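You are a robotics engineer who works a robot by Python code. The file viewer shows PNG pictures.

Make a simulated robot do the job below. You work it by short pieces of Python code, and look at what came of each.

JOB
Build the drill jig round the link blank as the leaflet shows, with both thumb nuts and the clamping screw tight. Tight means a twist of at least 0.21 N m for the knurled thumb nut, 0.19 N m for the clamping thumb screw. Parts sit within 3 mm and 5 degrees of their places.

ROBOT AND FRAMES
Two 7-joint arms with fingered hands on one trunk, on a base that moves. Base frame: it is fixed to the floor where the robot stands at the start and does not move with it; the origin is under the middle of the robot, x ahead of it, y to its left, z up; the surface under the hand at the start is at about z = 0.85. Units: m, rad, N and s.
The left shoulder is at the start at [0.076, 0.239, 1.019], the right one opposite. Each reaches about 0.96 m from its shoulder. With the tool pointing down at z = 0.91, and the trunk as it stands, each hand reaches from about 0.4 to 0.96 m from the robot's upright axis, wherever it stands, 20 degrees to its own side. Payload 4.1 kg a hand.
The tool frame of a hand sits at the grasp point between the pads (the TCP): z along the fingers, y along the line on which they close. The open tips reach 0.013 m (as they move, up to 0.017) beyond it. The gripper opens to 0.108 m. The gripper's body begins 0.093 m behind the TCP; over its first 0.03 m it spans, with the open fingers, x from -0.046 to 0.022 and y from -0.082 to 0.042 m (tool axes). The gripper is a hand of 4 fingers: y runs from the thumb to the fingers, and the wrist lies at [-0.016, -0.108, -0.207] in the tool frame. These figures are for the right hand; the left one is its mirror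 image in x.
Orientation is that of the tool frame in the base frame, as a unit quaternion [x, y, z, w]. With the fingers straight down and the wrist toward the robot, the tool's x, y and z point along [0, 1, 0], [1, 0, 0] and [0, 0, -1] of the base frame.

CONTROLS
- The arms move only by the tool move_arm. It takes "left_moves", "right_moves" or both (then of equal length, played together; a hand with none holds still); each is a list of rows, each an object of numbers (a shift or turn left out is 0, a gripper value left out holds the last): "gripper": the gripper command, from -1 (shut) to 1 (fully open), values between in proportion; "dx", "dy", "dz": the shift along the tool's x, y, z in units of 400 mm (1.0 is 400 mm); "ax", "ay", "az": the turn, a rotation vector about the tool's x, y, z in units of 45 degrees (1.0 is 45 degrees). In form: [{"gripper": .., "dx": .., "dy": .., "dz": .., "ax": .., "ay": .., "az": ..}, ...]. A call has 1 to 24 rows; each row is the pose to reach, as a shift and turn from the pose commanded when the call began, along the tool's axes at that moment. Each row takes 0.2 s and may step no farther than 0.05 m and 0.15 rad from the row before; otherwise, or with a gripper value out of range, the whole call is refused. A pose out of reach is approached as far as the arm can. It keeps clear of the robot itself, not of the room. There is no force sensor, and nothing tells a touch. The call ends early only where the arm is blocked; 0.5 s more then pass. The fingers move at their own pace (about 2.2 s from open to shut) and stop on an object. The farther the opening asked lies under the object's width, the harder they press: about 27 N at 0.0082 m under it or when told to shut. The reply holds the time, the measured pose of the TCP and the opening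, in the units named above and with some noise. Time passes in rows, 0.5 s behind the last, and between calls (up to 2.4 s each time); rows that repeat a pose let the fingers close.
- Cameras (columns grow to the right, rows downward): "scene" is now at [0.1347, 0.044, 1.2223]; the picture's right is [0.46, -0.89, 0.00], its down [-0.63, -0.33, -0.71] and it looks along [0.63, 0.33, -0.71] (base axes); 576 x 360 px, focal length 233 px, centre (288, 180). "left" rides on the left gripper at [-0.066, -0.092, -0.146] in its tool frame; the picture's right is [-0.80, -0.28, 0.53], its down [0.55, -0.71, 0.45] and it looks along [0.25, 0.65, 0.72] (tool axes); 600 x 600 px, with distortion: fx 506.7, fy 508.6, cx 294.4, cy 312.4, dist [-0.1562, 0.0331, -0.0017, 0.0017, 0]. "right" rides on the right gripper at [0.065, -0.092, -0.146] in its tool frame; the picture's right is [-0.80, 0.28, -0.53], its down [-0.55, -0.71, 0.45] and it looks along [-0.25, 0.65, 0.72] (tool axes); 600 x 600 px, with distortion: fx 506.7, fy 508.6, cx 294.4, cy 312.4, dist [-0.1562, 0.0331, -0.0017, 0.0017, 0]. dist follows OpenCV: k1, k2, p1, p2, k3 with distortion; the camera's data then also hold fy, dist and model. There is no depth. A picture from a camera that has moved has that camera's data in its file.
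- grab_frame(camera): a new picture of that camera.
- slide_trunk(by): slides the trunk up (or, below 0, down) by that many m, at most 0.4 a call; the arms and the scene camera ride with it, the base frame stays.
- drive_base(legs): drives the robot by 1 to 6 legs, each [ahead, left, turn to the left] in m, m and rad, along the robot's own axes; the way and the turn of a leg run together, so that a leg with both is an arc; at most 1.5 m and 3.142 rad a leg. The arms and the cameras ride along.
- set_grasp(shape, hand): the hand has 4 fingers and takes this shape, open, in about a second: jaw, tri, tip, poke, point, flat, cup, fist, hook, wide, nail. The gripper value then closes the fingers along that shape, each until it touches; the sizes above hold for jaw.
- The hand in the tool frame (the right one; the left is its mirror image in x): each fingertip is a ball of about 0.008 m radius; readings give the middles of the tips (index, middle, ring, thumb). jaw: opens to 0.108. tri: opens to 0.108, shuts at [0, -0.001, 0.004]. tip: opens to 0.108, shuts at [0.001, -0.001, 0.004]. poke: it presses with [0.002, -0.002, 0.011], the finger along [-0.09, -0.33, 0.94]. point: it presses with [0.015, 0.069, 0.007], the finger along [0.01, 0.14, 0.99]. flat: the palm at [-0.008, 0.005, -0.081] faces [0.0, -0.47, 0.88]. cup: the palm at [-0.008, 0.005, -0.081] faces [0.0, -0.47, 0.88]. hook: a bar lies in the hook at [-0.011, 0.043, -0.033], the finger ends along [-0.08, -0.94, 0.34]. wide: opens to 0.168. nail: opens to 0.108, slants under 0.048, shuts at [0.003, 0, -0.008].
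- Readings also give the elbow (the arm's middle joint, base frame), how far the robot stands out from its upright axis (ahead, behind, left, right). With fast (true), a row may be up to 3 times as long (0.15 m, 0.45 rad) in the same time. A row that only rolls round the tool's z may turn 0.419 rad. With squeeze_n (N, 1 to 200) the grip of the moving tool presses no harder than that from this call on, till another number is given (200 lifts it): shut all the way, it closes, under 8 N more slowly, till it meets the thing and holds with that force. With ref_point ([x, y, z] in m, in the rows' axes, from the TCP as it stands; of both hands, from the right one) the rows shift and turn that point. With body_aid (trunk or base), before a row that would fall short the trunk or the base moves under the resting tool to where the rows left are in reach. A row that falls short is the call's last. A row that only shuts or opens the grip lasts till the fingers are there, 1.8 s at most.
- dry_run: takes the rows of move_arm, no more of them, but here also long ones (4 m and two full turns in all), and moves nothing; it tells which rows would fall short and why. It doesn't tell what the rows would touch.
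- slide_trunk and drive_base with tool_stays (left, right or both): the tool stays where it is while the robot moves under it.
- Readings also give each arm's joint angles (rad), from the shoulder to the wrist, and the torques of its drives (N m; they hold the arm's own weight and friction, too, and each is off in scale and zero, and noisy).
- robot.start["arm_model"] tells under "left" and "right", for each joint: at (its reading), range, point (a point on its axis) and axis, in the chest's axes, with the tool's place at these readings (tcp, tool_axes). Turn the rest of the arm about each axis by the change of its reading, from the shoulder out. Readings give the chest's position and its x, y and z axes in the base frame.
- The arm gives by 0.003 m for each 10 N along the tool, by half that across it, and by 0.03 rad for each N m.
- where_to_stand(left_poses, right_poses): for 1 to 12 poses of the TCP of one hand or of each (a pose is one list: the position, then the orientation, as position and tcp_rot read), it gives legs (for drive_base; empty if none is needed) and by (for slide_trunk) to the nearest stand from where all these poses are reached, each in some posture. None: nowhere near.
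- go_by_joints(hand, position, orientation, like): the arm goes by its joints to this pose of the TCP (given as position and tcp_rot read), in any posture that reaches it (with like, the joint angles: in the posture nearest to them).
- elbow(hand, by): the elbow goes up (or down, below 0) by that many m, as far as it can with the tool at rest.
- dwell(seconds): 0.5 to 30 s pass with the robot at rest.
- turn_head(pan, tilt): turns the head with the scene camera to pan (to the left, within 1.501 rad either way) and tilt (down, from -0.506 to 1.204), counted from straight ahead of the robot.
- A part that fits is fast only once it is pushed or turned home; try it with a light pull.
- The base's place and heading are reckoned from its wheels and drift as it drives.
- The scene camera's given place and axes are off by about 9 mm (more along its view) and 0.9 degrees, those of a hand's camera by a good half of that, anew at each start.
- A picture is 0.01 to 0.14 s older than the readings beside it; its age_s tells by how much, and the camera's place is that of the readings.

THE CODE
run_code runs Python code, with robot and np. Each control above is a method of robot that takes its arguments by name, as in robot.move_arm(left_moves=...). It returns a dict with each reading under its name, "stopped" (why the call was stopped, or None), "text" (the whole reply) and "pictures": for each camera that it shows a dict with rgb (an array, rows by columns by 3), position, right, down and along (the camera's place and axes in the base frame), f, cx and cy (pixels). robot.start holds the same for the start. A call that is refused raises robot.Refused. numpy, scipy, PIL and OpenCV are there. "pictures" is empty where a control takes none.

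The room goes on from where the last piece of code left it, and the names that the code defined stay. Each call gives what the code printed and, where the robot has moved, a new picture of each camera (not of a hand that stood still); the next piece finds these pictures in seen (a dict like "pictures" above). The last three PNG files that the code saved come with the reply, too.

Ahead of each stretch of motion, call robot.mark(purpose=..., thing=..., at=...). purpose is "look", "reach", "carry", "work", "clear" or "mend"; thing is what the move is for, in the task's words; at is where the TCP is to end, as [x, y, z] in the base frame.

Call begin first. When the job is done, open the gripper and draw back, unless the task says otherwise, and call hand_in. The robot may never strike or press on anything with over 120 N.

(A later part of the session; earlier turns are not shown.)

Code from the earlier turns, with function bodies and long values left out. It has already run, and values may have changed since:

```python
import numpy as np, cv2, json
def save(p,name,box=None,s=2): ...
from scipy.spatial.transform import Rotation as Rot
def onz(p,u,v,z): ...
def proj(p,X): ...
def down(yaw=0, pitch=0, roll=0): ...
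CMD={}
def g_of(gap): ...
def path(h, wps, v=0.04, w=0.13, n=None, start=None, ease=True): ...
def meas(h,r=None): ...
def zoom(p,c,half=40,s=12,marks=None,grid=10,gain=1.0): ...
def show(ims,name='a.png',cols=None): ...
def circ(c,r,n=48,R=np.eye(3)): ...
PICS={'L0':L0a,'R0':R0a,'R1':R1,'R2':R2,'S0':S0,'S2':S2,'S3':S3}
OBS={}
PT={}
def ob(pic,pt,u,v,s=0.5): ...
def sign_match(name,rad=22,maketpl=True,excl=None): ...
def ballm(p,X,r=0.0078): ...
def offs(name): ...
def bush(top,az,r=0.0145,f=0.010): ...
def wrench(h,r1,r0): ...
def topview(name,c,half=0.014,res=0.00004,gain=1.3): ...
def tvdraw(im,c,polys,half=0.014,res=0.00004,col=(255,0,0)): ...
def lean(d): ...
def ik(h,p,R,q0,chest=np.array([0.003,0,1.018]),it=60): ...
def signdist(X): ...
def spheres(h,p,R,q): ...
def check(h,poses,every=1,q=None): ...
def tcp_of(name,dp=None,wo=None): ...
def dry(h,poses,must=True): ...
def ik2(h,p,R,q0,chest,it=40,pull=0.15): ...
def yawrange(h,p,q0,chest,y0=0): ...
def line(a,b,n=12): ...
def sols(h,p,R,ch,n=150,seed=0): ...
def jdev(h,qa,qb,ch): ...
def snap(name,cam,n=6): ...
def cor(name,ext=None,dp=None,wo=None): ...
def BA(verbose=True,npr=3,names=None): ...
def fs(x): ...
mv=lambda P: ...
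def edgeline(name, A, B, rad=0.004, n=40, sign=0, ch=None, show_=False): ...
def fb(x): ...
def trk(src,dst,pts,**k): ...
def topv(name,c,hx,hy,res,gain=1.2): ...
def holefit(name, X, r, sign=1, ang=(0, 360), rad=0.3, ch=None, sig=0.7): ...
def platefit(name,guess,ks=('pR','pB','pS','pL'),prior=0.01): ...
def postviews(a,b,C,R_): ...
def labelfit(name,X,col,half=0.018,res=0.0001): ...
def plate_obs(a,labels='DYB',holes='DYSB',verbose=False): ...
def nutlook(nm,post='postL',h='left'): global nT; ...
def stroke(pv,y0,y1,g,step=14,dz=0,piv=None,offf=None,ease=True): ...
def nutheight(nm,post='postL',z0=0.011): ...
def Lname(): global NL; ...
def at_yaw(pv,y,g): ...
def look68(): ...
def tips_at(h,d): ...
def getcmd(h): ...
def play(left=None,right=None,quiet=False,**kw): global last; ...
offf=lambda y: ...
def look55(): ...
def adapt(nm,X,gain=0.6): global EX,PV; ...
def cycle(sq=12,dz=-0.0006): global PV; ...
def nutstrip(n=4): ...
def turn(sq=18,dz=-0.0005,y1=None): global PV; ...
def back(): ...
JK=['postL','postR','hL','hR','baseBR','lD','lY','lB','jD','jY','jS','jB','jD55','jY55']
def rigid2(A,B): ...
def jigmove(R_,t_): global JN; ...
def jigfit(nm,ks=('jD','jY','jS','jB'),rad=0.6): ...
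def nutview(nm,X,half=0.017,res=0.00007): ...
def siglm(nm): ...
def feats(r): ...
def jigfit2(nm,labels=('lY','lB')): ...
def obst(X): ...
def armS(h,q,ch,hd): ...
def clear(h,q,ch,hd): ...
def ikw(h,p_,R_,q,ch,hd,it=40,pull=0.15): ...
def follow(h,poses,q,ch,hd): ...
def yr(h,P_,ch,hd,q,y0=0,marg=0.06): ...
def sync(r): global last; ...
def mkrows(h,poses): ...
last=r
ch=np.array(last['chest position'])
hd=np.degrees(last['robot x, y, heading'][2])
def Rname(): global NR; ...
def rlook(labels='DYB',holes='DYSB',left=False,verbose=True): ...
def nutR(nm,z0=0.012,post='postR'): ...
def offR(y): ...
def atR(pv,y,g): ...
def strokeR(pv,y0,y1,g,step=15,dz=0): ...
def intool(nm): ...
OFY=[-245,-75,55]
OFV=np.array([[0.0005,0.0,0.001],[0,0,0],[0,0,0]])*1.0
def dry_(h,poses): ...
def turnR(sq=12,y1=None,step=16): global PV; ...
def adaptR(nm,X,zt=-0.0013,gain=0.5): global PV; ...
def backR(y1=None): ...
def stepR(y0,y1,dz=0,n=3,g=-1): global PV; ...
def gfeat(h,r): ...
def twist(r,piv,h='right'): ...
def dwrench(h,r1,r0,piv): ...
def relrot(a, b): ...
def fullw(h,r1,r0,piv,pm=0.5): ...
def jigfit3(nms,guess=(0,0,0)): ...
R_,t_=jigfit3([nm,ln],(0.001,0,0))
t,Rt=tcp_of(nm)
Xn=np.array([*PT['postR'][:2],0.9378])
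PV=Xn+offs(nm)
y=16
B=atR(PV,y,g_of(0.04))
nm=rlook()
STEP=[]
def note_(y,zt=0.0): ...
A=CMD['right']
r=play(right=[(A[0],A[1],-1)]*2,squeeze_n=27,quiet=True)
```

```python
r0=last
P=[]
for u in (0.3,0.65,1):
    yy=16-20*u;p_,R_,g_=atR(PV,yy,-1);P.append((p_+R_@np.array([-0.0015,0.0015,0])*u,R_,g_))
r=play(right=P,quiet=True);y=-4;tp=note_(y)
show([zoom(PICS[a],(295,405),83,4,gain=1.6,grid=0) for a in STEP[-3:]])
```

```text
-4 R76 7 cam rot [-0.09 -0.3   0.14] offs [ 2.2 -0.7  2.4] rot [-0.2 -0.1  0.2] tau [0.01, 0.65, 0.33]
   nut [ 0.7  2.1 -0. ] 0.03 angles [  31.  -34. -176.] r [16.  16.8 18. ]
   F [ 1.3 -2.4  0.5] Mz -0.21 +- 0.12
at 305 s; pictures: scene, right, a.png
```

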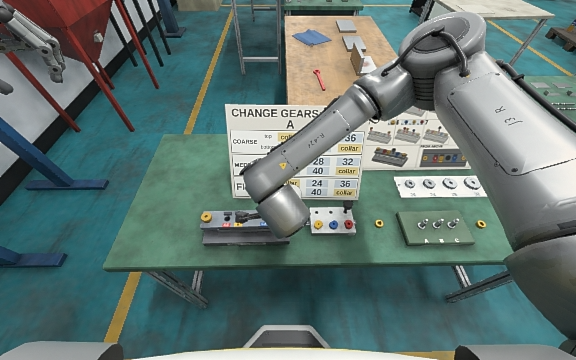

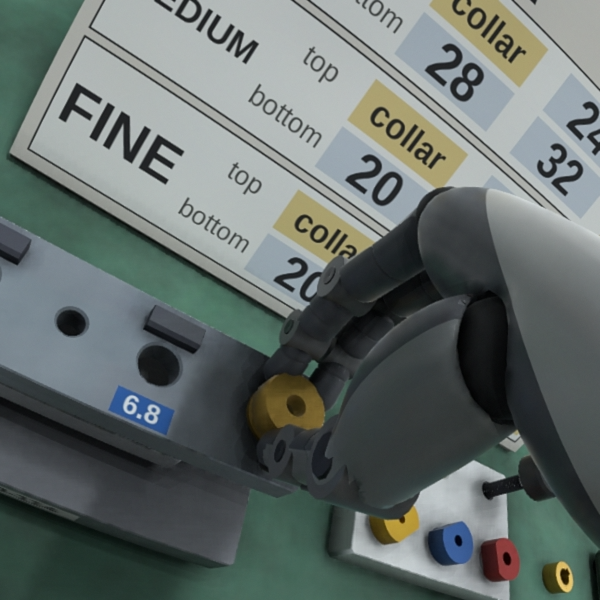

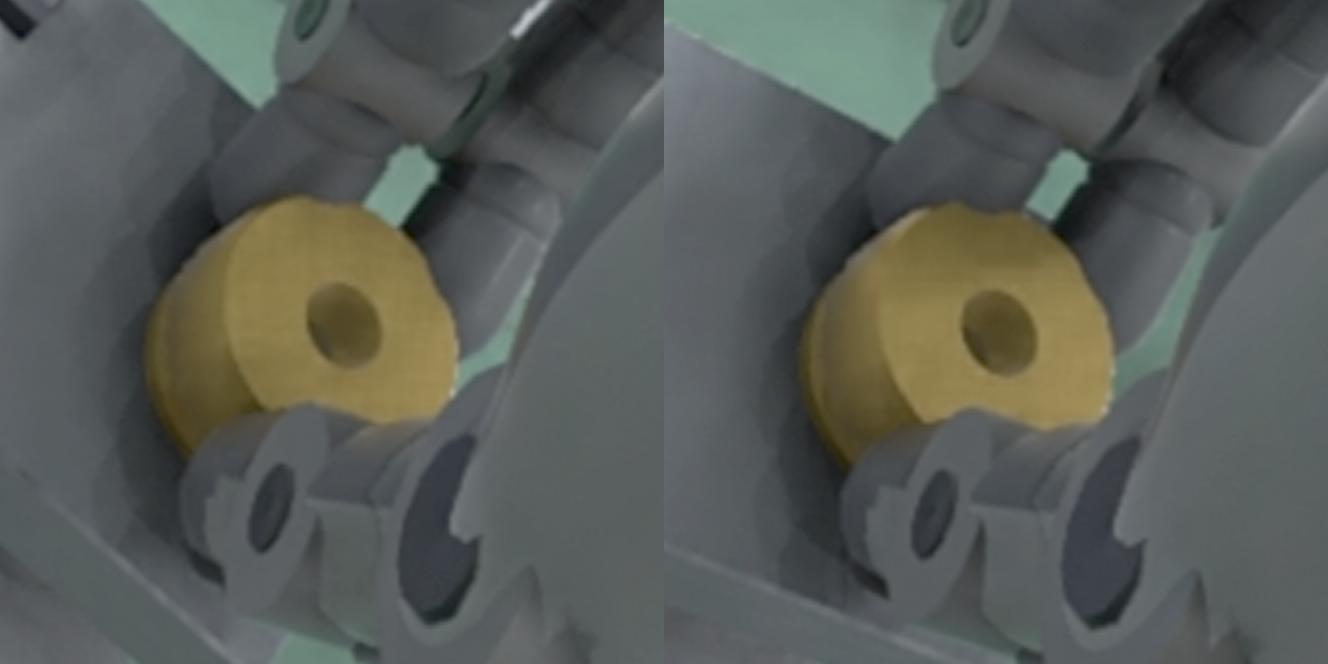

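```python
def twistR(y0,y1,lean=(-0.0015,0.0015),lean0=None):
    lean0=lean if lean0 is None else lean0;P=[]
    for u in (0.3,0.65,1):
        p_,R_,g_=atR(PV,y0+(y1-y0)*u,-1);l=np.array(lean0)*(1-u)+np.array(lean)*u;P.append((p_+R_@np.r_[l,0],R_,g_))
    return play(right=P,quiet=True)
r=twistR(y,y-20);y-=20;tp=note_(y)
show([zoom(PICS[a],(295,405),83,4,gain=1.6,grid=0) for a in STEP[-3:]])
```

```text
-24 R77 10 cam rot [-0.24 -0.08  0.47] offs [ 2.1 -0.6  2.3] rot [-0.3  0.1  0.3] tau [0.36, 1.06, 0.38]
   nut [ 0.8  2.1 -0. ] 0.07 angles [  34.  -41. -177.] r [16.1 16.5 17.6]
   F [ 0.  -3.6  2.6] Mz -0.26 +- 0.13
at 306 s; pictures: scene, right, a.png
```

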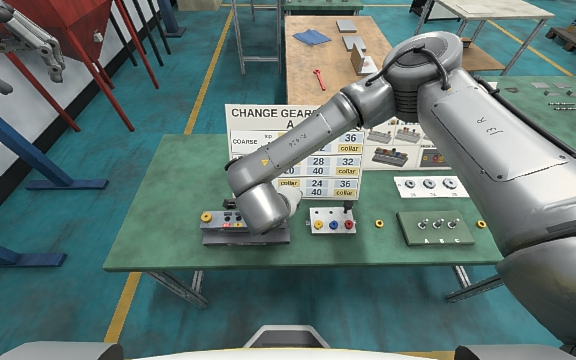

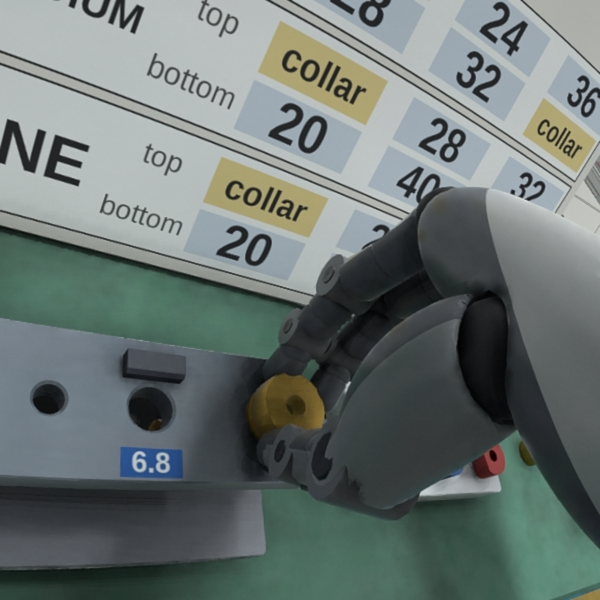

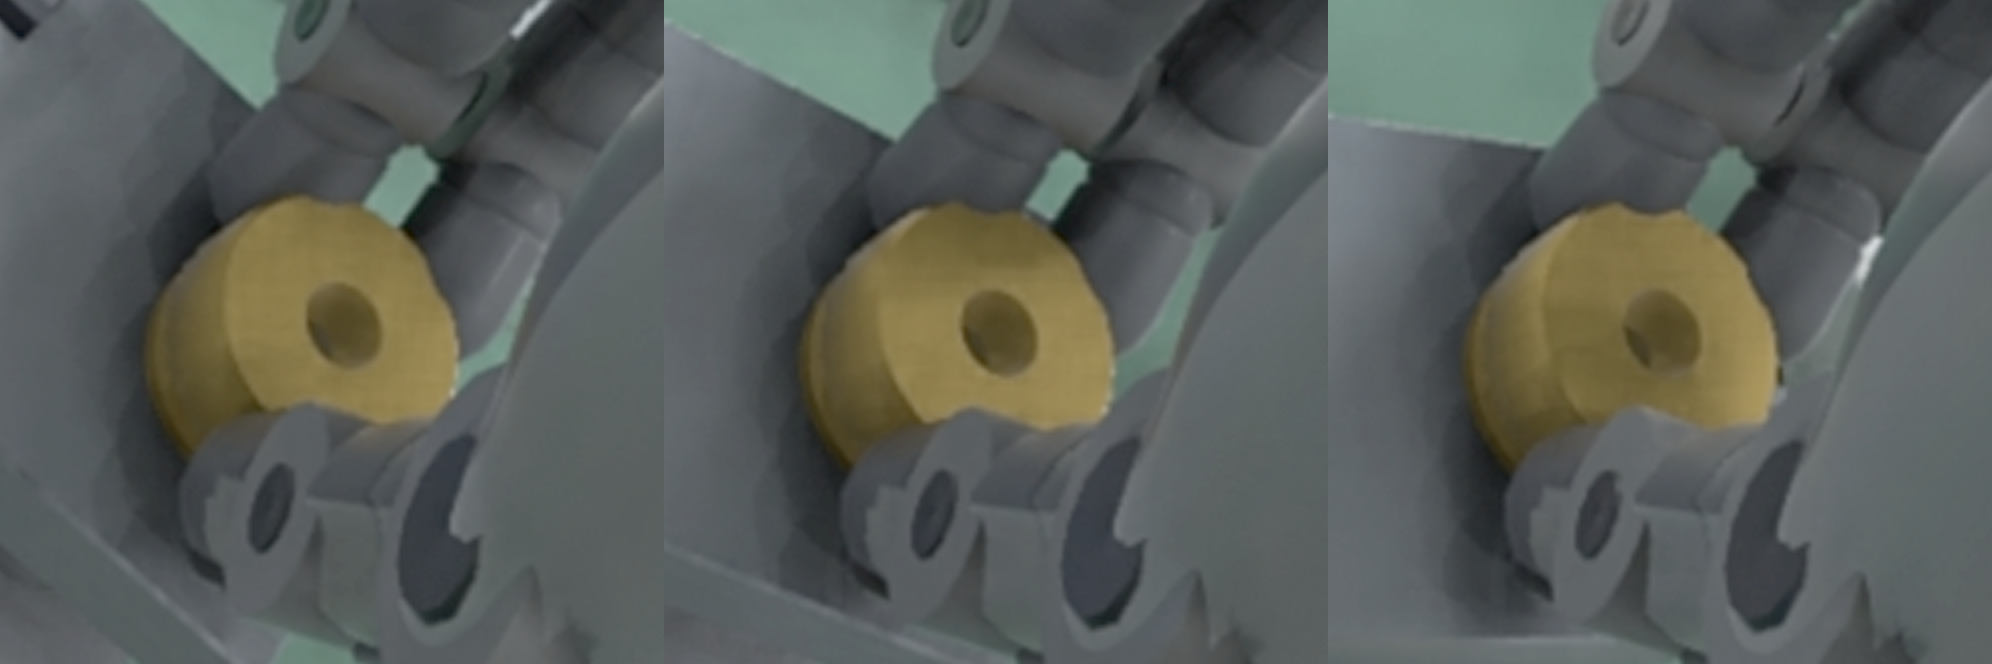

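```python
r=twistR(y,y-20);y-=20;tp=note_(y)
show([zoom(PICS[a],(295,405),83,4,gain=1.6,grid=0) for a in STEP[-3:]])
```

```text
-44 R78 9 cam rot [ 0.02 -0.04  0.23] offs [ 1.4 -1.5  2. ] rot [-0.1 -0.   0.2] tau [0.51, 1.06, 0.45]
   nut [-0.2  2.3 -0. ] 0.02 angles [ 39. -36. 180.] r [16.3 17.1 17.8]
   F [-0.  -3.6  1.5] Mz -0.34 +- 0.13
at 308 s; pictures: scene, right, a.png
```

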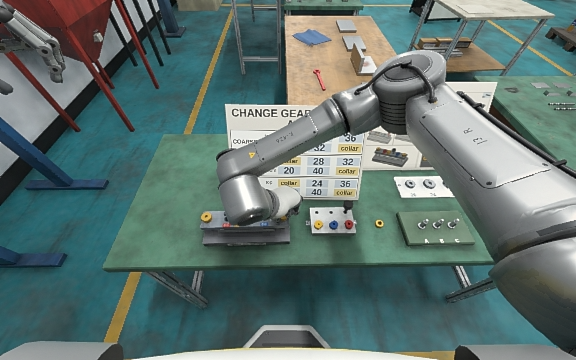

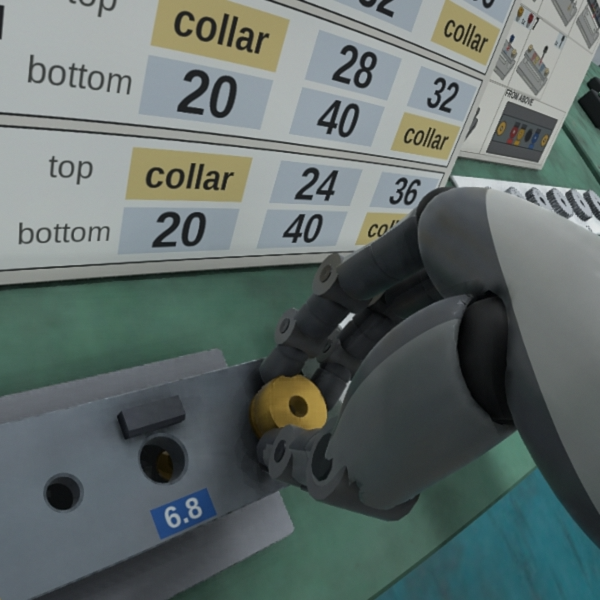

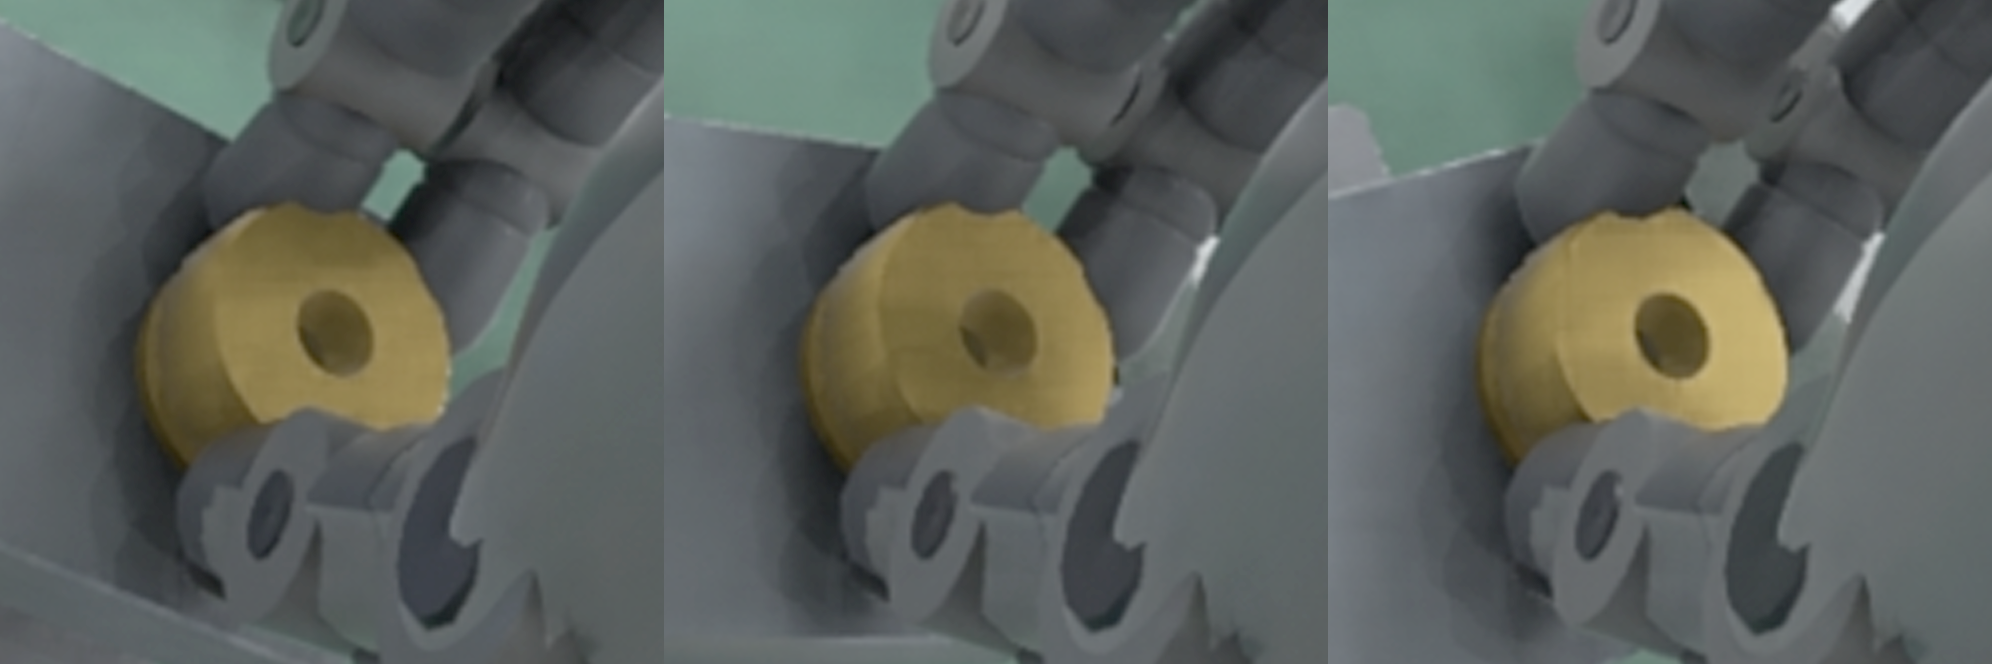

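```python
robot.mark(purpose='work',thing='right knurled thumb nut: tighten',at=[float(v) for v in PV])
twistR(y,y-20); y-=20; tp=note_(y)
save(PICS[STEP[-1]],'a.png',s=1.5)
```

```text
-64 R79 7 cam rot [-0.31 -0.2   0.41] offs [ 3.  -0.7  2.3] rot [-0.3 -0.1  0.5] tau [-0.06, 0.69, 0.77]
   nut [ 1.9  2.7 -0. ] 0.06 angles [  37.  -40. -174.] r [17.4 16.9 18.3]
   F [ 2.4 -1.7  0.7] Mz -0.51 +- 0.14
at 309 s; pictures: scene, right, a.png
```

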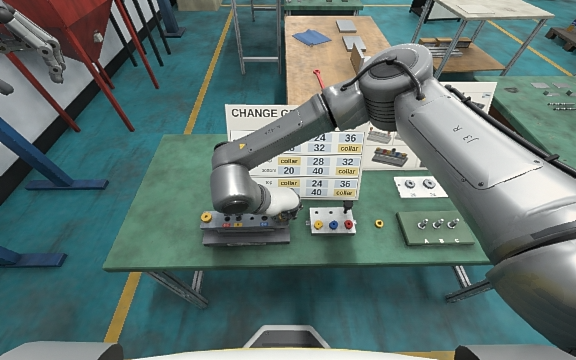

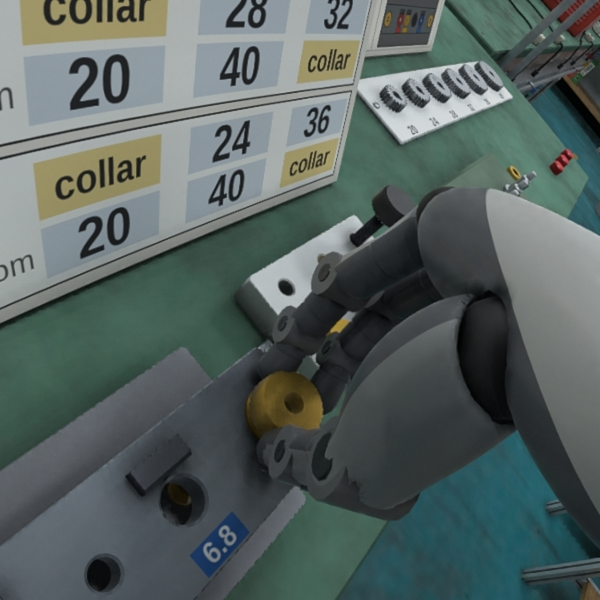

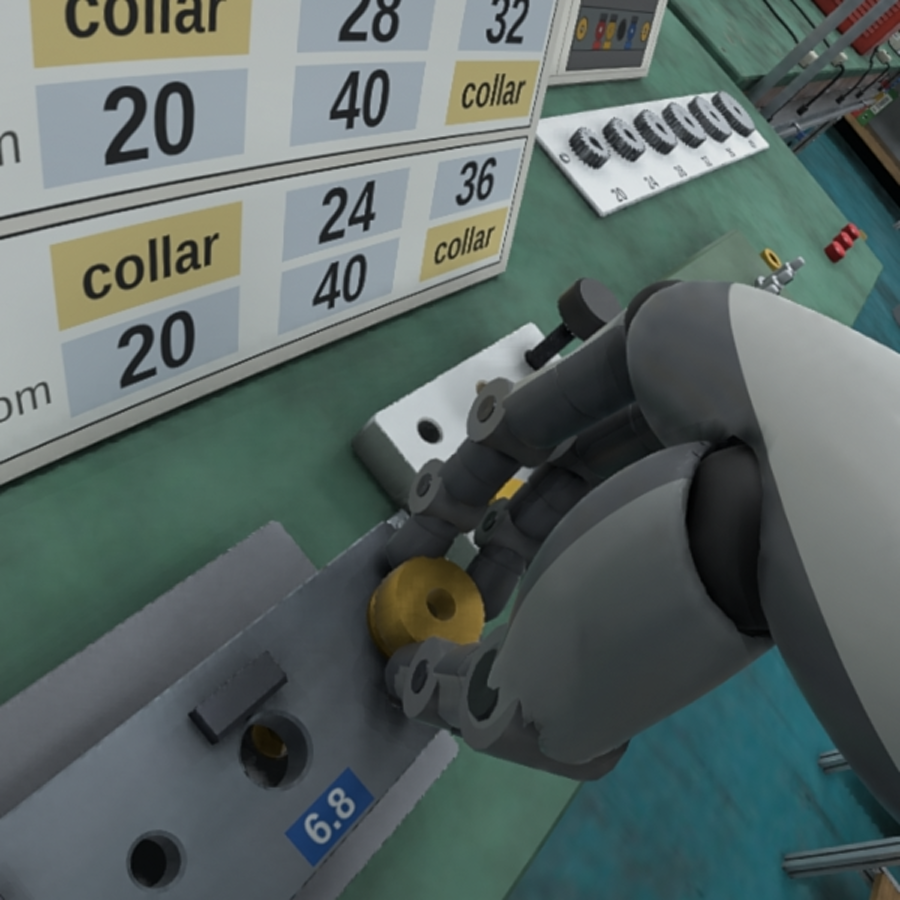

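```python
q0=np.array(last['right_joint angles'])
for k,P_ in [('bB',PT['bB']),('bR',PT['bR']),('bY',PT['bY']),('scr',PT['scr']),('jB',PT['jB']+[0,0,0.025]),('jY',PT['jY']+[0,0,0.025]),('jD',PT['jD']+[0,0,0.025]),('jS',PT['jS']+[0,0,0.035])]:
    print(k,yr('right',P_,ch,hd,q0,y0=-64))
print(OFY,np.round(OFV*1e3,1))
S=cor('S32') ; print([k for k in PICS if k.startswith('R')][-12:])
print([(a,b) for a,b in OBS if b in('bB','bY','bR','scr')])
```

```text
bB ([-284, 116], 400, 45, np.float64(0.44))
bR ([-294, 6], 300, 43, np.float64(0.49))
bY ([-284, 126], 410, 46, np.float64(0.41))
scr ([-294, 86], 380, 14, np.float64(0.37))
jB ([-394, 156], 550, 83, np.float64(0.35))
jY ([-394, 156], 550, 87, np.float64(0.35))
jD ([-394, 156], 550, 88, np.float64(0.36))
jS ([-394, 156], 550, 90, np.float64(0.36))
[-245, -75, 55] [[0. 0. 0.]
 [0. 0. 0.]
 [0. 0. 0.]]
['R68', 'R69', 'R70', 'R71', 'R72', 'R73', 'R74', 'R75', 'R76', 'R77', 'R78', 'R79']
[('R2', 'bY'), ('R2', 'bB'), ('R2', 'bR'), ('R3', 'bY'), ('R3', 'bB'), ('S3', 'bY'), ('S0', 'bY'), ('S0', 'bB'), ('S0', 'bR'), ('S2', 'bY'), ('S2', 'bB'), ('S2', 'bR'), ('S3', 'bB'), ('S3', 'bR'), ('R4', 'bY'), ('R14', 'bY'), ('R14', 'bB'), ('R14', 'bR'), ('R15', 'bY'), ('R15', 'bB'), ('R18', 'bY'), ('R18', 'bB'), ('R19', 'bY'), ('R19', 'bB'), ('R27', 'bY'), ('R27', 'bB'), ('R27', 'bR'), ('R28', 'bY'), ('R28', 'bB'), ('R28', 'bR'), ('S18', 'bY'), ('S18', 'bB'), ('S18', 'bR'), ('R29', 'bY'), ('R29', 'bB'), ('R29', 'bR'), ('S19', 'bY'), ('S19', 'bB'), ('S19', 'bR'), ('R30', 'bY'), ('R30', 'bB'), ('R30', 'bR'), ('R31', 'bY'), ('R31', 'bB'), ('R31', 'bR'), ('R32', 'bY'), ('R32', 'bB'), ('R32', 'bR'), ('R33', 'bY'), ('R33', 'bB'), ('R33', 'bR'), ('R34', 'bY'), ('R34', 'bB'), ('R34', 'bR'), ('R35', 'bY'), ('R35', 'bB'), ('R35', 'bR'), ('R36', 'bY'),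 ('R36', 'bB'), ('R36', 'bR'), ('R37', 'bY'), ('R37', 'bB'), ('R37', 'bR'), ('R38', 'bY'), ('R38', 'bB'), ('R38', 'bR'), ('R39', 'bY'), ('R39', 'bB'), ('R39', 'bR'), ('R40', 'bY'), ('R40', 'bB'), ('R40', 'bR'), ('R41', 'bY'), ('R41', 'bB'), ('R41', 'bR'), ('R42', 'bY'), ('R42', 'bB'), ('R42', 'bR'), ('R43', 'bY'), ('R43', 'bB'), ('R43', 'bR'), ('R44', 'bY'), ('R44', 'bB'), ('R44', 'bR'), ('R45', 'bY'), ('R45', 'bB'), ('R45', 'bR'), ('R46', 'bY'), ('R46', 'bB'), ('R46', 'bR'), ('R47', 'bY'), ('R47', 'bB'), ('R47', 'bR'), ('S29', 'bY'), ('S29', 'bB'), ('S29', 'bR'), ('S31', 'bY'), ('S31', 'bB'), ('S31', 'bR')]
at 309 s; pictures: none, as the robot has not moved
```

```python
gb=g_of(0.034)
oR=np.array([0.0022,0,0.0021])
robot.mark(purpose='clear',thing='right knurled thumb nut',at=[0.455,0.12,0.965])
p0,R0_,_=CMD['right']
play(right=[(p0,R0_,g_of(0.04))],quiet=True)
print(last['right_fingertips'])
robot.mark(purpose='reach',thing='blue bush',at=[0.457,-0.032,0.881])
hov=PT['bB']+oR+[0,0,0.034]
P=path('right',[(p0+[0,0,0.022],R0_,None),(np.array([0.457,0.075,0.972]),down(-90),None),(np.array([0.459,-0.015,0.945]),down(-140),gb),(hov,down(-147),gb)],v=0.03,w=0.14)
dry_('right',P);print(len(P))
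r=play(right=P)
print(r['right_fingertips'])
robot.grab_frame(camera='right');nm=Rname();snap(nm,'right');ln=Lname();snap(ln,'left');snap('S33','scene')
p=cor(nm)
show([zoom(p,proj(p,PT['bB']),120,4,marks=[proj(p,bush(PT[k],az,0.013,0.0095)) for k,az in (('bB',33),('bR',113),('bY',-137))],grid=0,gain=1.3)])
```

```text
[[0.0088, 0.0282, 0.0047], [-0.0098, 0.0285, 0.0046], [-0.0269, -0.0079, -0.0605], [-0.0022, -0.0295, 0.0026]]
13
right t 313.3 pos [ 0.4592 -0.0318  0.92  ] err mm [ 0.  -0.   1.2] rot err deg [-0.2  0.1 -0.1] gap 0.0351 
   q [1.356, 0.635, -1.726, 1.536, -1.293, 1.6, 0.55] tau [24.98, 9.12, 12.66, -0.13, 0.68, 0.32, 0.18] stopped None
[[0.009, 0.0245, 0.0037], [-0.0097, 0.0248, 0.0043], [-0.0269, -0.0079, -0.0605], [-0.0017, -0.0259, 0.0032]]
at 313 s; pictures: scene, right, a.png
```

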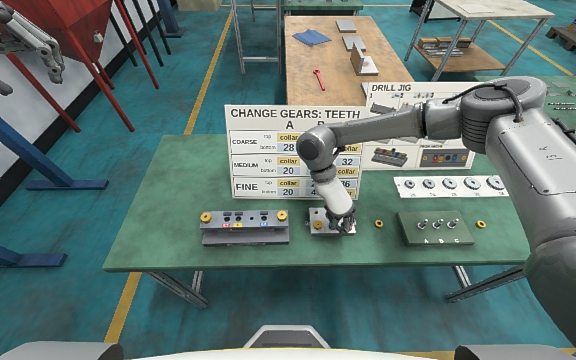

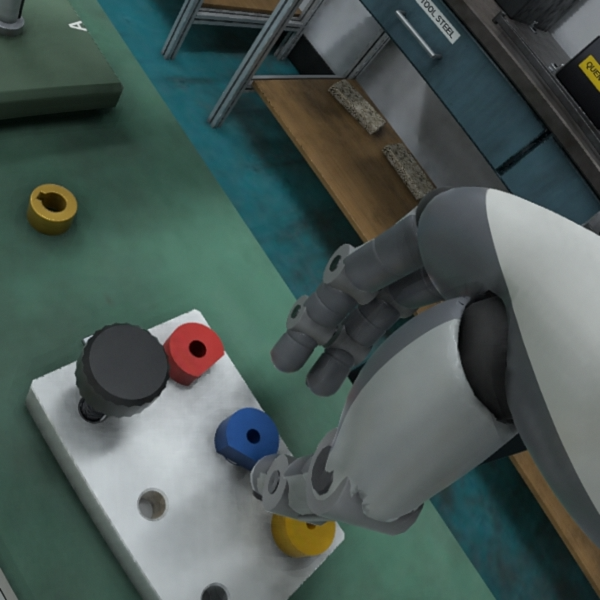

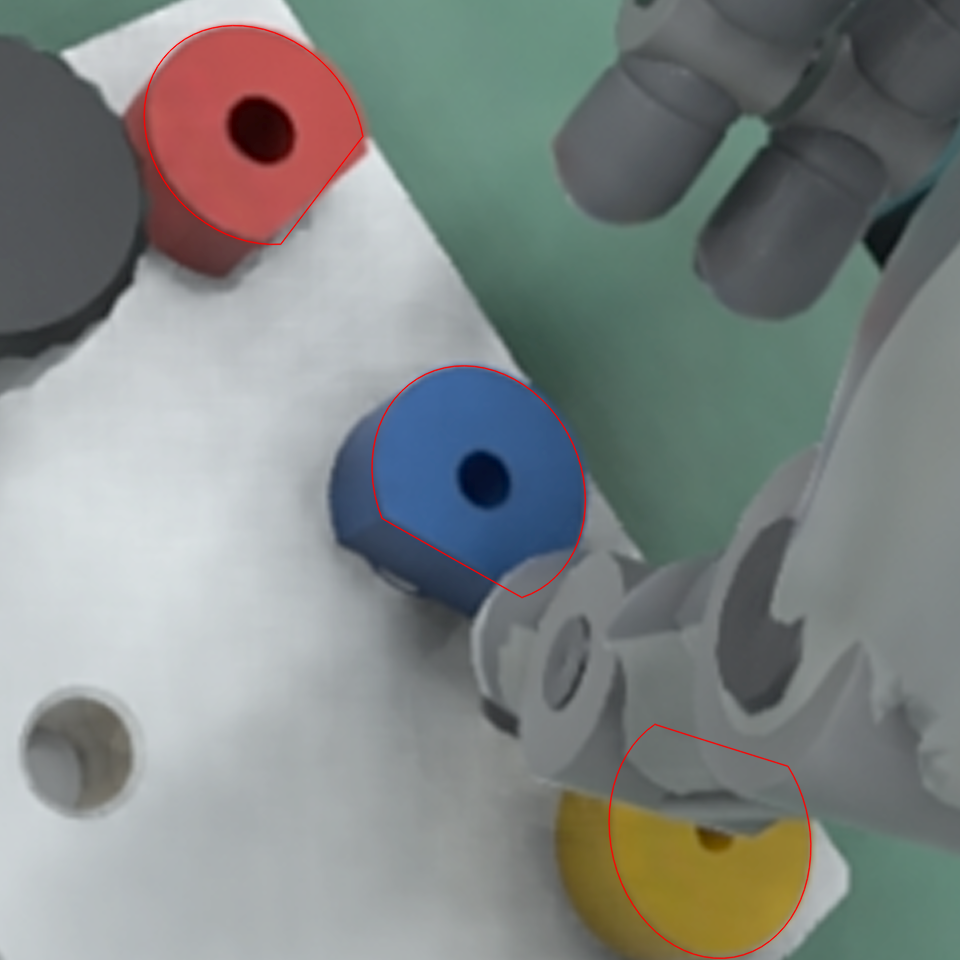

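```python
BORE={'bB':0.0034,'bR':0.00425,'bY':0.0025}
for k in ('bB','bR'):
    X,r_,e,uv=holefit(nm,PT[k],BORE[k],rad=0.5);X,r_,e,uv=holefit(nm,X,r_);print(k,np.round((X-PT[k])*1e3,1),round(r_*1e3,2),round(e,2));ob(nm,k,*uv,0.4)
BA(names=['bB','bR','bY','scr'],npr=1);print(nm,offs(nm)*1e3)
ims=[]
for k,az in (('bB',33),('bR',113)):
    c=PT[k];ims.append(tvdraw(topview(nm,c,0.018,0.00006),c,[bush(c,az,0.013,0.0095),circ(c,BORE[k])],0.018,0.00006))
show(ims)
p=cor(nm);show([zoom(p,proj(p,PT['scr']),90,5,grid=0,gain=1.8),zoom(cor(ln),proj(cor(ln),PT['jS']),90,5,grid=0,gain=1.3)],'b.png')
```

```text
bB [-0.4 -0.   0. ] 3.22 0.02
bR [-0.7 -0.1  0. ] 4.04 0.02
epoch 3 [-0.1  0.2  0.6 -1.4  0.8 -0.2] sd [0.7 0.8 1.  0.3 0.3 0.3]
R80 2 rms 0.06 dp [-0.1 -0.3 -0.1 -0.2  0.1 -0. ] []
bB [ 0.4569 -0.0318  0.8827] [0.3 0.2 0.4]
bR [ 0.459  -0.0767  0.8828] [0.3 0.2 0.4]
bY [0.4549 0.0131 0.8828] [0.3 0.2 0.4]
R80 [2.1832 0.2101 1.5033]
at 313 s; pictures: a.png, b.png
```

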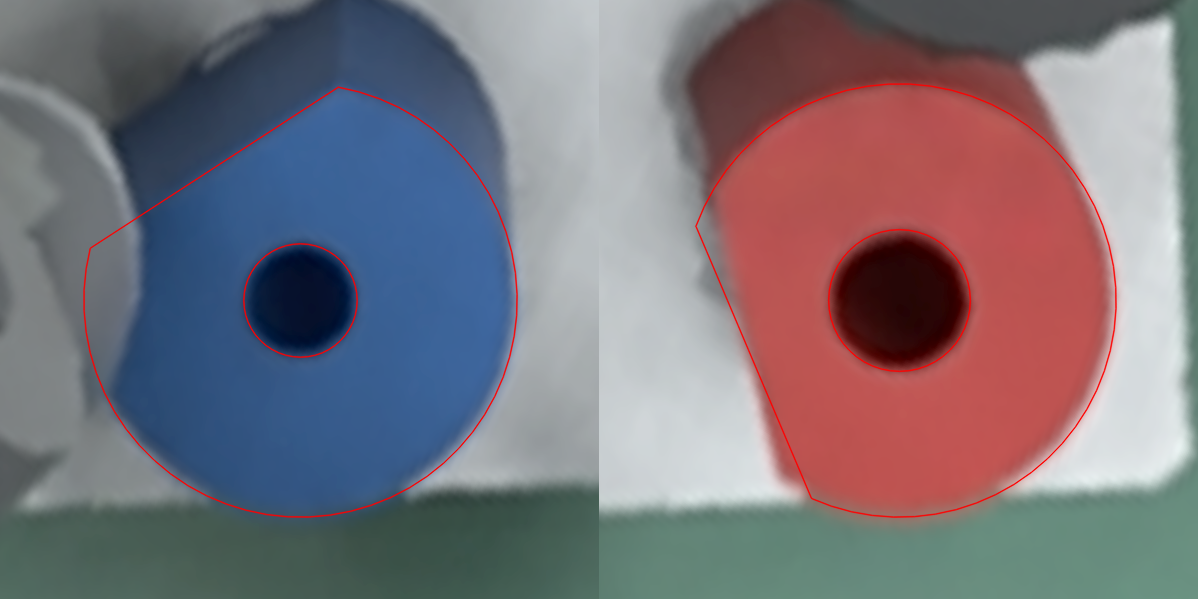

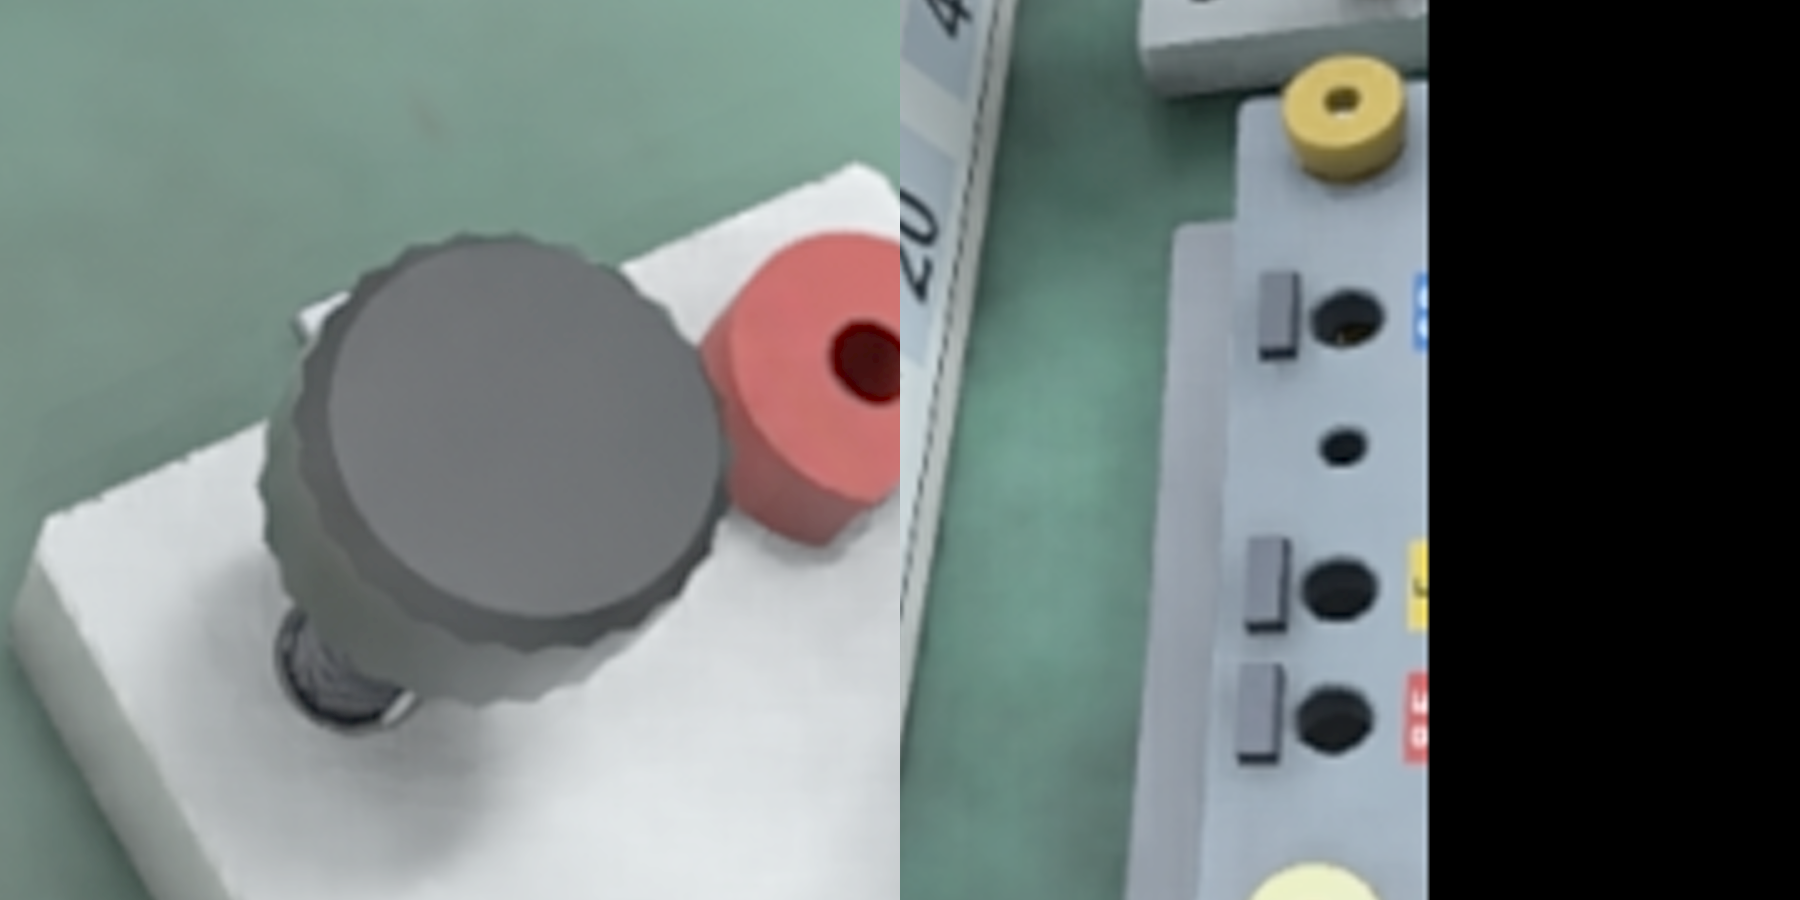

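```python
oR=np.array([0.0022,0.0002,0.0016])
def bgrasp(k,phi,o=None,piv=(-0.0003,0.0,0.0)):
    R_=down(phi);return PT[k]+(oR if o is None else o)-R_@np.array(piv),R_
pg,Rg=bgrasp('bB',-147)
P=path('right',[(pg,Rg,gb)],v=0.011)
r0=play(right=P,quiet=True)
r=play(right=[(pg,Rg,-1)],squeeze_n=8)
print(r['right_fingertips'],wrench('right',r,r0))
robot.grab_frame(camera='right');nm=Rname();snap(nm,'right')
def inhand(nm,k,zt=0.0,pr=True):
    t,Rt=tcp_of(nm);X,r_,e,uv=holefit(nm,t+Rt@np.array([0,0,zt]),BORE[k],rad=0.9);X,r_,e,uv=holefit(nm,X,BORE[k]*0.95,rad=0.4)
    if pr: print(nm,'bore px',np.round(uv,1),'in tool',np.round(Rt.T@(X-t)*1e3,2),'r',round(r_*1e3,2),round(e,2),'world',np.round(X,4))
    return X,uv
X,uv=inhand(nm,'bB');print(np.round((onz(cor(nm),*uv,PT['bB'][2])-PT['bB'])*1e3,1))
p=cor(nm);show([zoom(p,uv,90,5,marks=[proj(p,bush(PT['bB'],33,0.013,0.0095))],grid=0,gain=1.3)])
```

```text
right t 315.3 pos [ 0.4599 -0.0321  0.8848] err mm [ 0.6 -0.3  0.5] rot err deg [-0.1  0.1  0. ] gap 0.0281 
   q [1.311, 0.602, -1.747, 1.475, -1.33, 1.569, 0.518] tau [22.09, 8.94, 10.24, -0.17, 0.34, 0.07, 0.28] stopped None
[[0.0091, 0.019, 0.0037], [-0.0095, 0.0239, 0.0044], [-0.0269, -0.0079, -0.0605], [-0.0008, -0.0215, 0.0025]] (array([0.9913, 1.3072, 0.0615]), array([0.0194, 0.1237, 0.0484]))
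R81 bore px [297.6 415.2] in tool [-1.26 -1.31  0.  ] r 3.23 0.02 world [ 0.4582 -0.0318  0.8824]
[ 1.6 -0.   0. ]
at 316 s; pictures: scene, right, a.png
```

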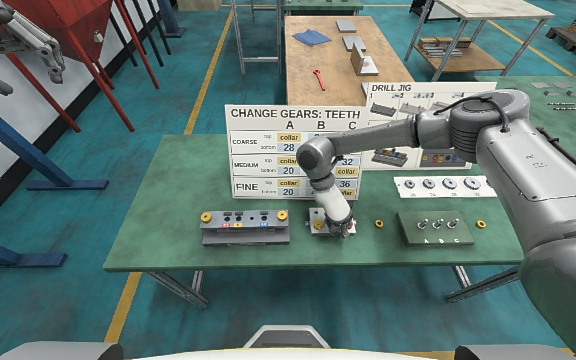

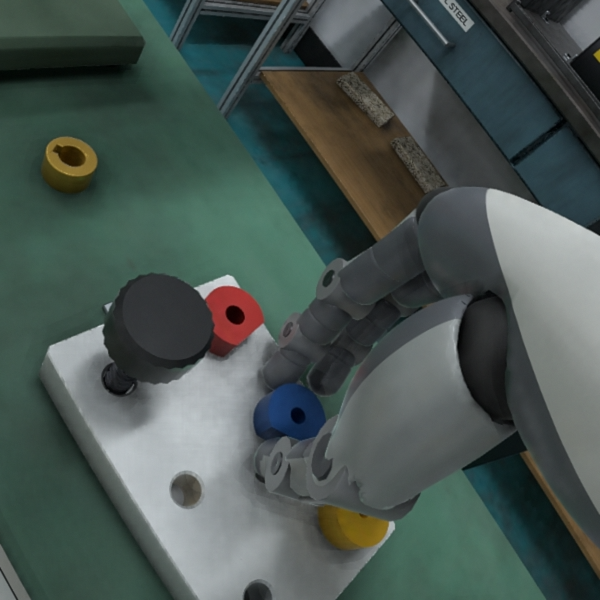

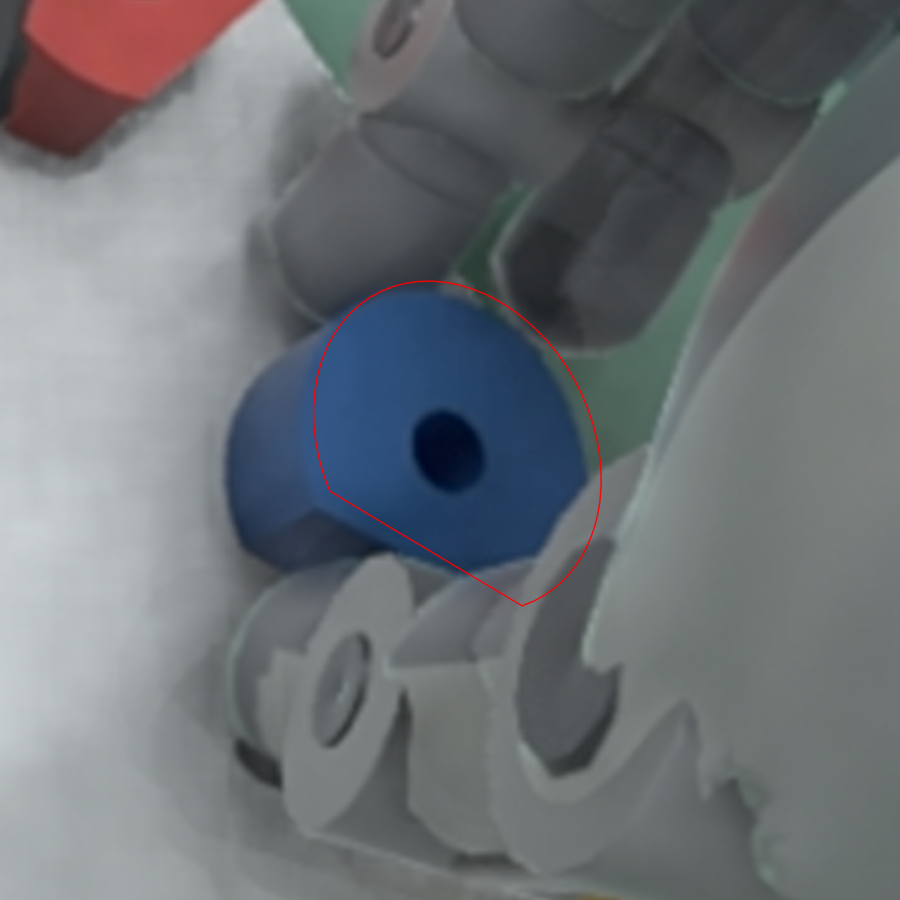

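```python
r=robot.grab_frame(camera='right');print(r['time_s'],r['right_fingertips'],r['right_finger_gap'],r['right_joint torques']);print(r['text'][:1500])
print(r0['right_fingertips'])
nm=Rname();snap(nm,'right');X,uv=inhand(nm,'bB')
p=cor(nm);t,Rt=tcp_of(nm)
show([zoom(p,uv,90,5,marks=[proj(p,bush(PT['bB'],33,0.013,0.0095))]+[(ballm(p,t+Rt@np.array(x)),(0,255,0)) for x in np.array(r['right_fingertips'])[[0,1,3]]],grid=0,gain=1.5)])
```

```text
Traceback (most recent call last):
  File "code196", line 1, in <module>
    r=robot.grab_frame(camera='right');print(r['time_s'],r['right_fingertips'],r['right_finger_gap'],r['right_joint torques']);print(r['text'][:1500])
                                             ~^^^^^^^^^^
KeyError: 'time_s'
at 316 s; pictures: none, as the robot has not moved
```

```python
print(r.keys());print(r['text'][:600])
print(r0['right_fingertips'])
nm=Rname();snap(nm,'right');X,uv=inhand(nm,'bB')
p=cor(nm);t,Rt=tcp_of(nm)
show([zoom(p,uv,90,5,marks=[proj(p,bush(PT['bB'],33,0.013,0.0095))]+[(ballm(p,t+Rt@np.array(x)),(0,255,0)) for x in np.array(last['right_fingertips'])[[0,1,3]]],grid=0,gain=1.5)])
```

```text
dict_keys(['stopped', 'text', 'taken', 'pictures'])
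taken
[[0.009, 0.0245, 0.0037], [-0.0097, 0.0248, 0.0043], [-0.0269, -0.0079, -0.0605], [-0.0012, -0.0251, 0.0028]]
R82 bore px [297.6 415.2] in tool [-1.26 -1.3   0.  ] r 3.22 0.03 world [ 0.4582 -0.0318  0.8824]
at 316 s; pictures: a.png
```

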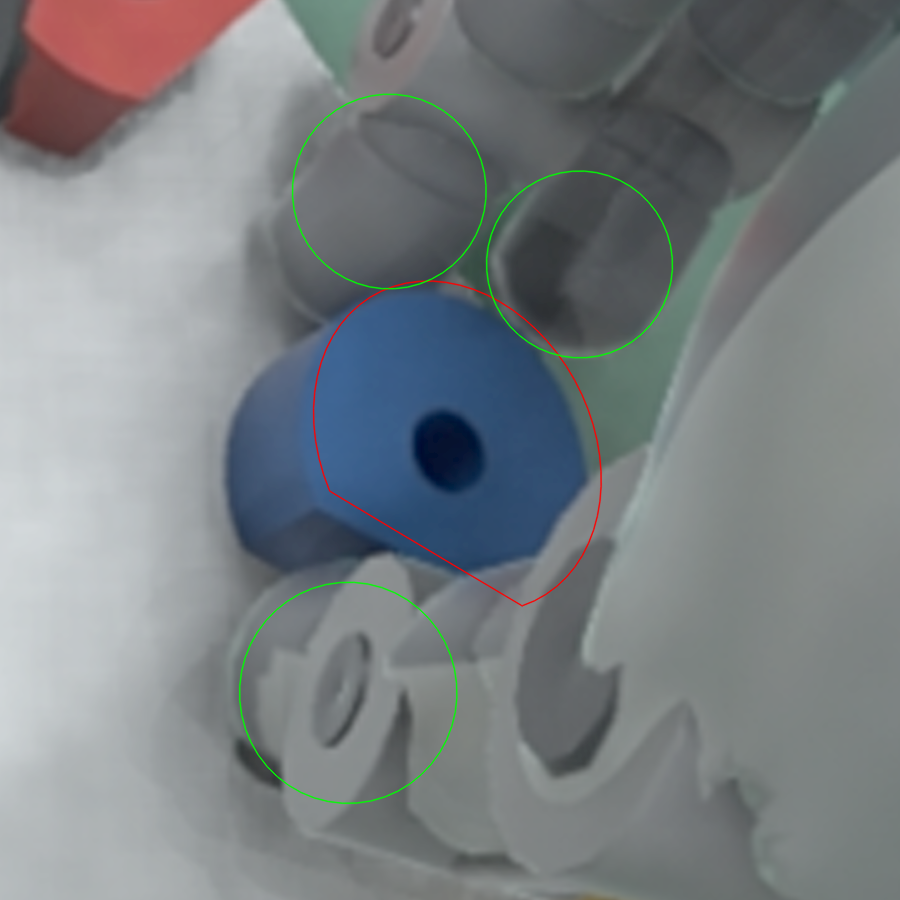

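```python
ims=[]
for a in ('R79','R80','R82'):
    p=cor(a);t,Rt=tcp_of(a);ft=np.array(PICS[a]['r']['right_fingertips'])[[0,1,3]]
    ims.append(zoom(p,(297,415),90,4,marks=[(ballm(p,t+Rt@np.array(x)),(0,255,0)) for x in ft],grid=0,gain=1.6))
show(ims)
S=cor('S33');snap('S34','scene');show([zoom(cor('S34'),proj(cor('S34'),PT['bB']),30,14,grid=0,gain=1.3)],'b.png')
print(last['text'])
```

```text
time_s: 315.3
left_position: [0.4797, 0.5247, 1.3106]
left_tcp_rot: [0.936, 0.351, 0.001, 0.001]
left_finger_gap: 0.0495
left_shape: tri
left_fingertips: [[-0.01, 0.0332, 0.0034], [0.0097, 0.0337, 0.0035], [0.0269, -0.0085, -0.0598], [0.0028, -0.0338, 0.0026]]
left_joint angles: [-0.637, 1.923, 1.035, 1.941, 2.262, -1.173, -0.375]
left_joint torques: [11.02, 12.87, 8.58, -3.37, -0.41, 0.63, 0.07]
left_elbow: [0.088, 0.6873, 1.4483]
right_position: [0.4599, -0.0321, 0.8848]
right_tcp_rot: [0.879, -0.477, 0.0, 0.001]
right_finger_gap: 0.0281
right_shape: tri
right_fingertips: [[0.0091, 0.019, 0.0037], [-0.0095, 0.0239, 0.0044], [-0.0269, -0.0079, -0.0605], [-0.0008, -0.0215, 0.0025]]
right_joint angles: [1.311, 0.602, -1.747, 1.475, -1.33, 1.569, 0.518]
right_joint torques: [22.09, 8.94, 10.24, -0.17, 0.34, 0.07, 0.28]
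right_elbow: [0.461, -0.2463, 1.2512]
right joints allow a turn about the tool's z of: [2.269, -2.793]
trunk travel left (down, up): [-0.812, 0.128]
robot x, y, heading: [-0.0021, 0.0946, 0.015]
stands out: [0.649, 0.289, 0.676, 0.425]
chest position: [0.0056, 0.0966, 1.3066]
chest axes: [[0.9998, 0.0182, -0.0032], [-0.0182, 0.9998, -0.0018], [0.0032, 0.0018, 1.0]]
head pan, tilt: [0.0, 0.902]
at 316 s; pictures: b.png
```

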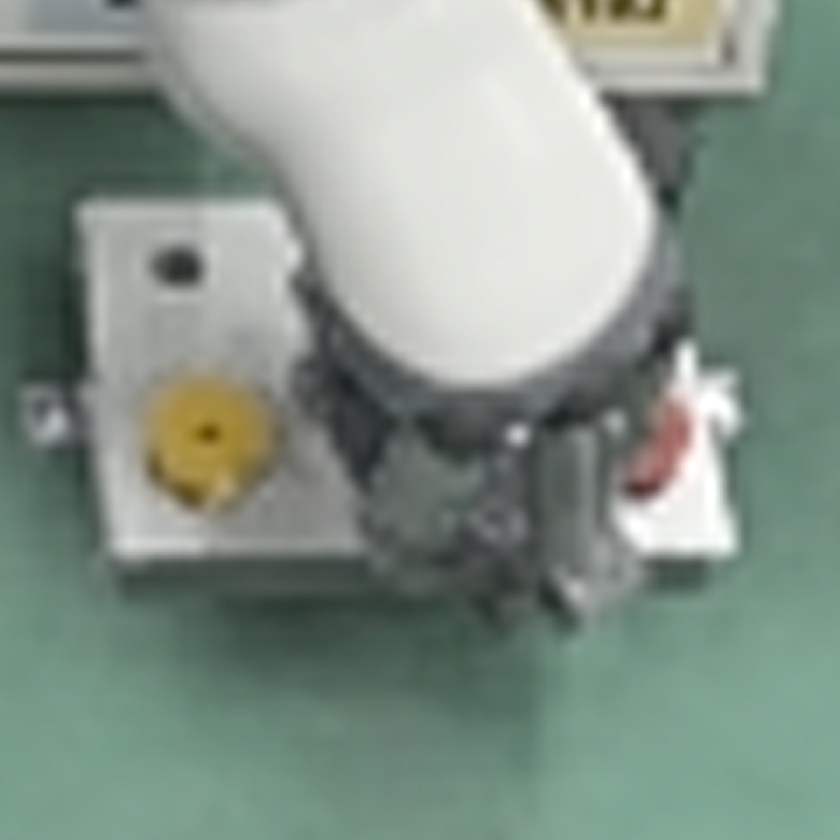

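```python
show(ims,'c.png',cols=2)
```

```text
at 316 s; pictures: c.png
```

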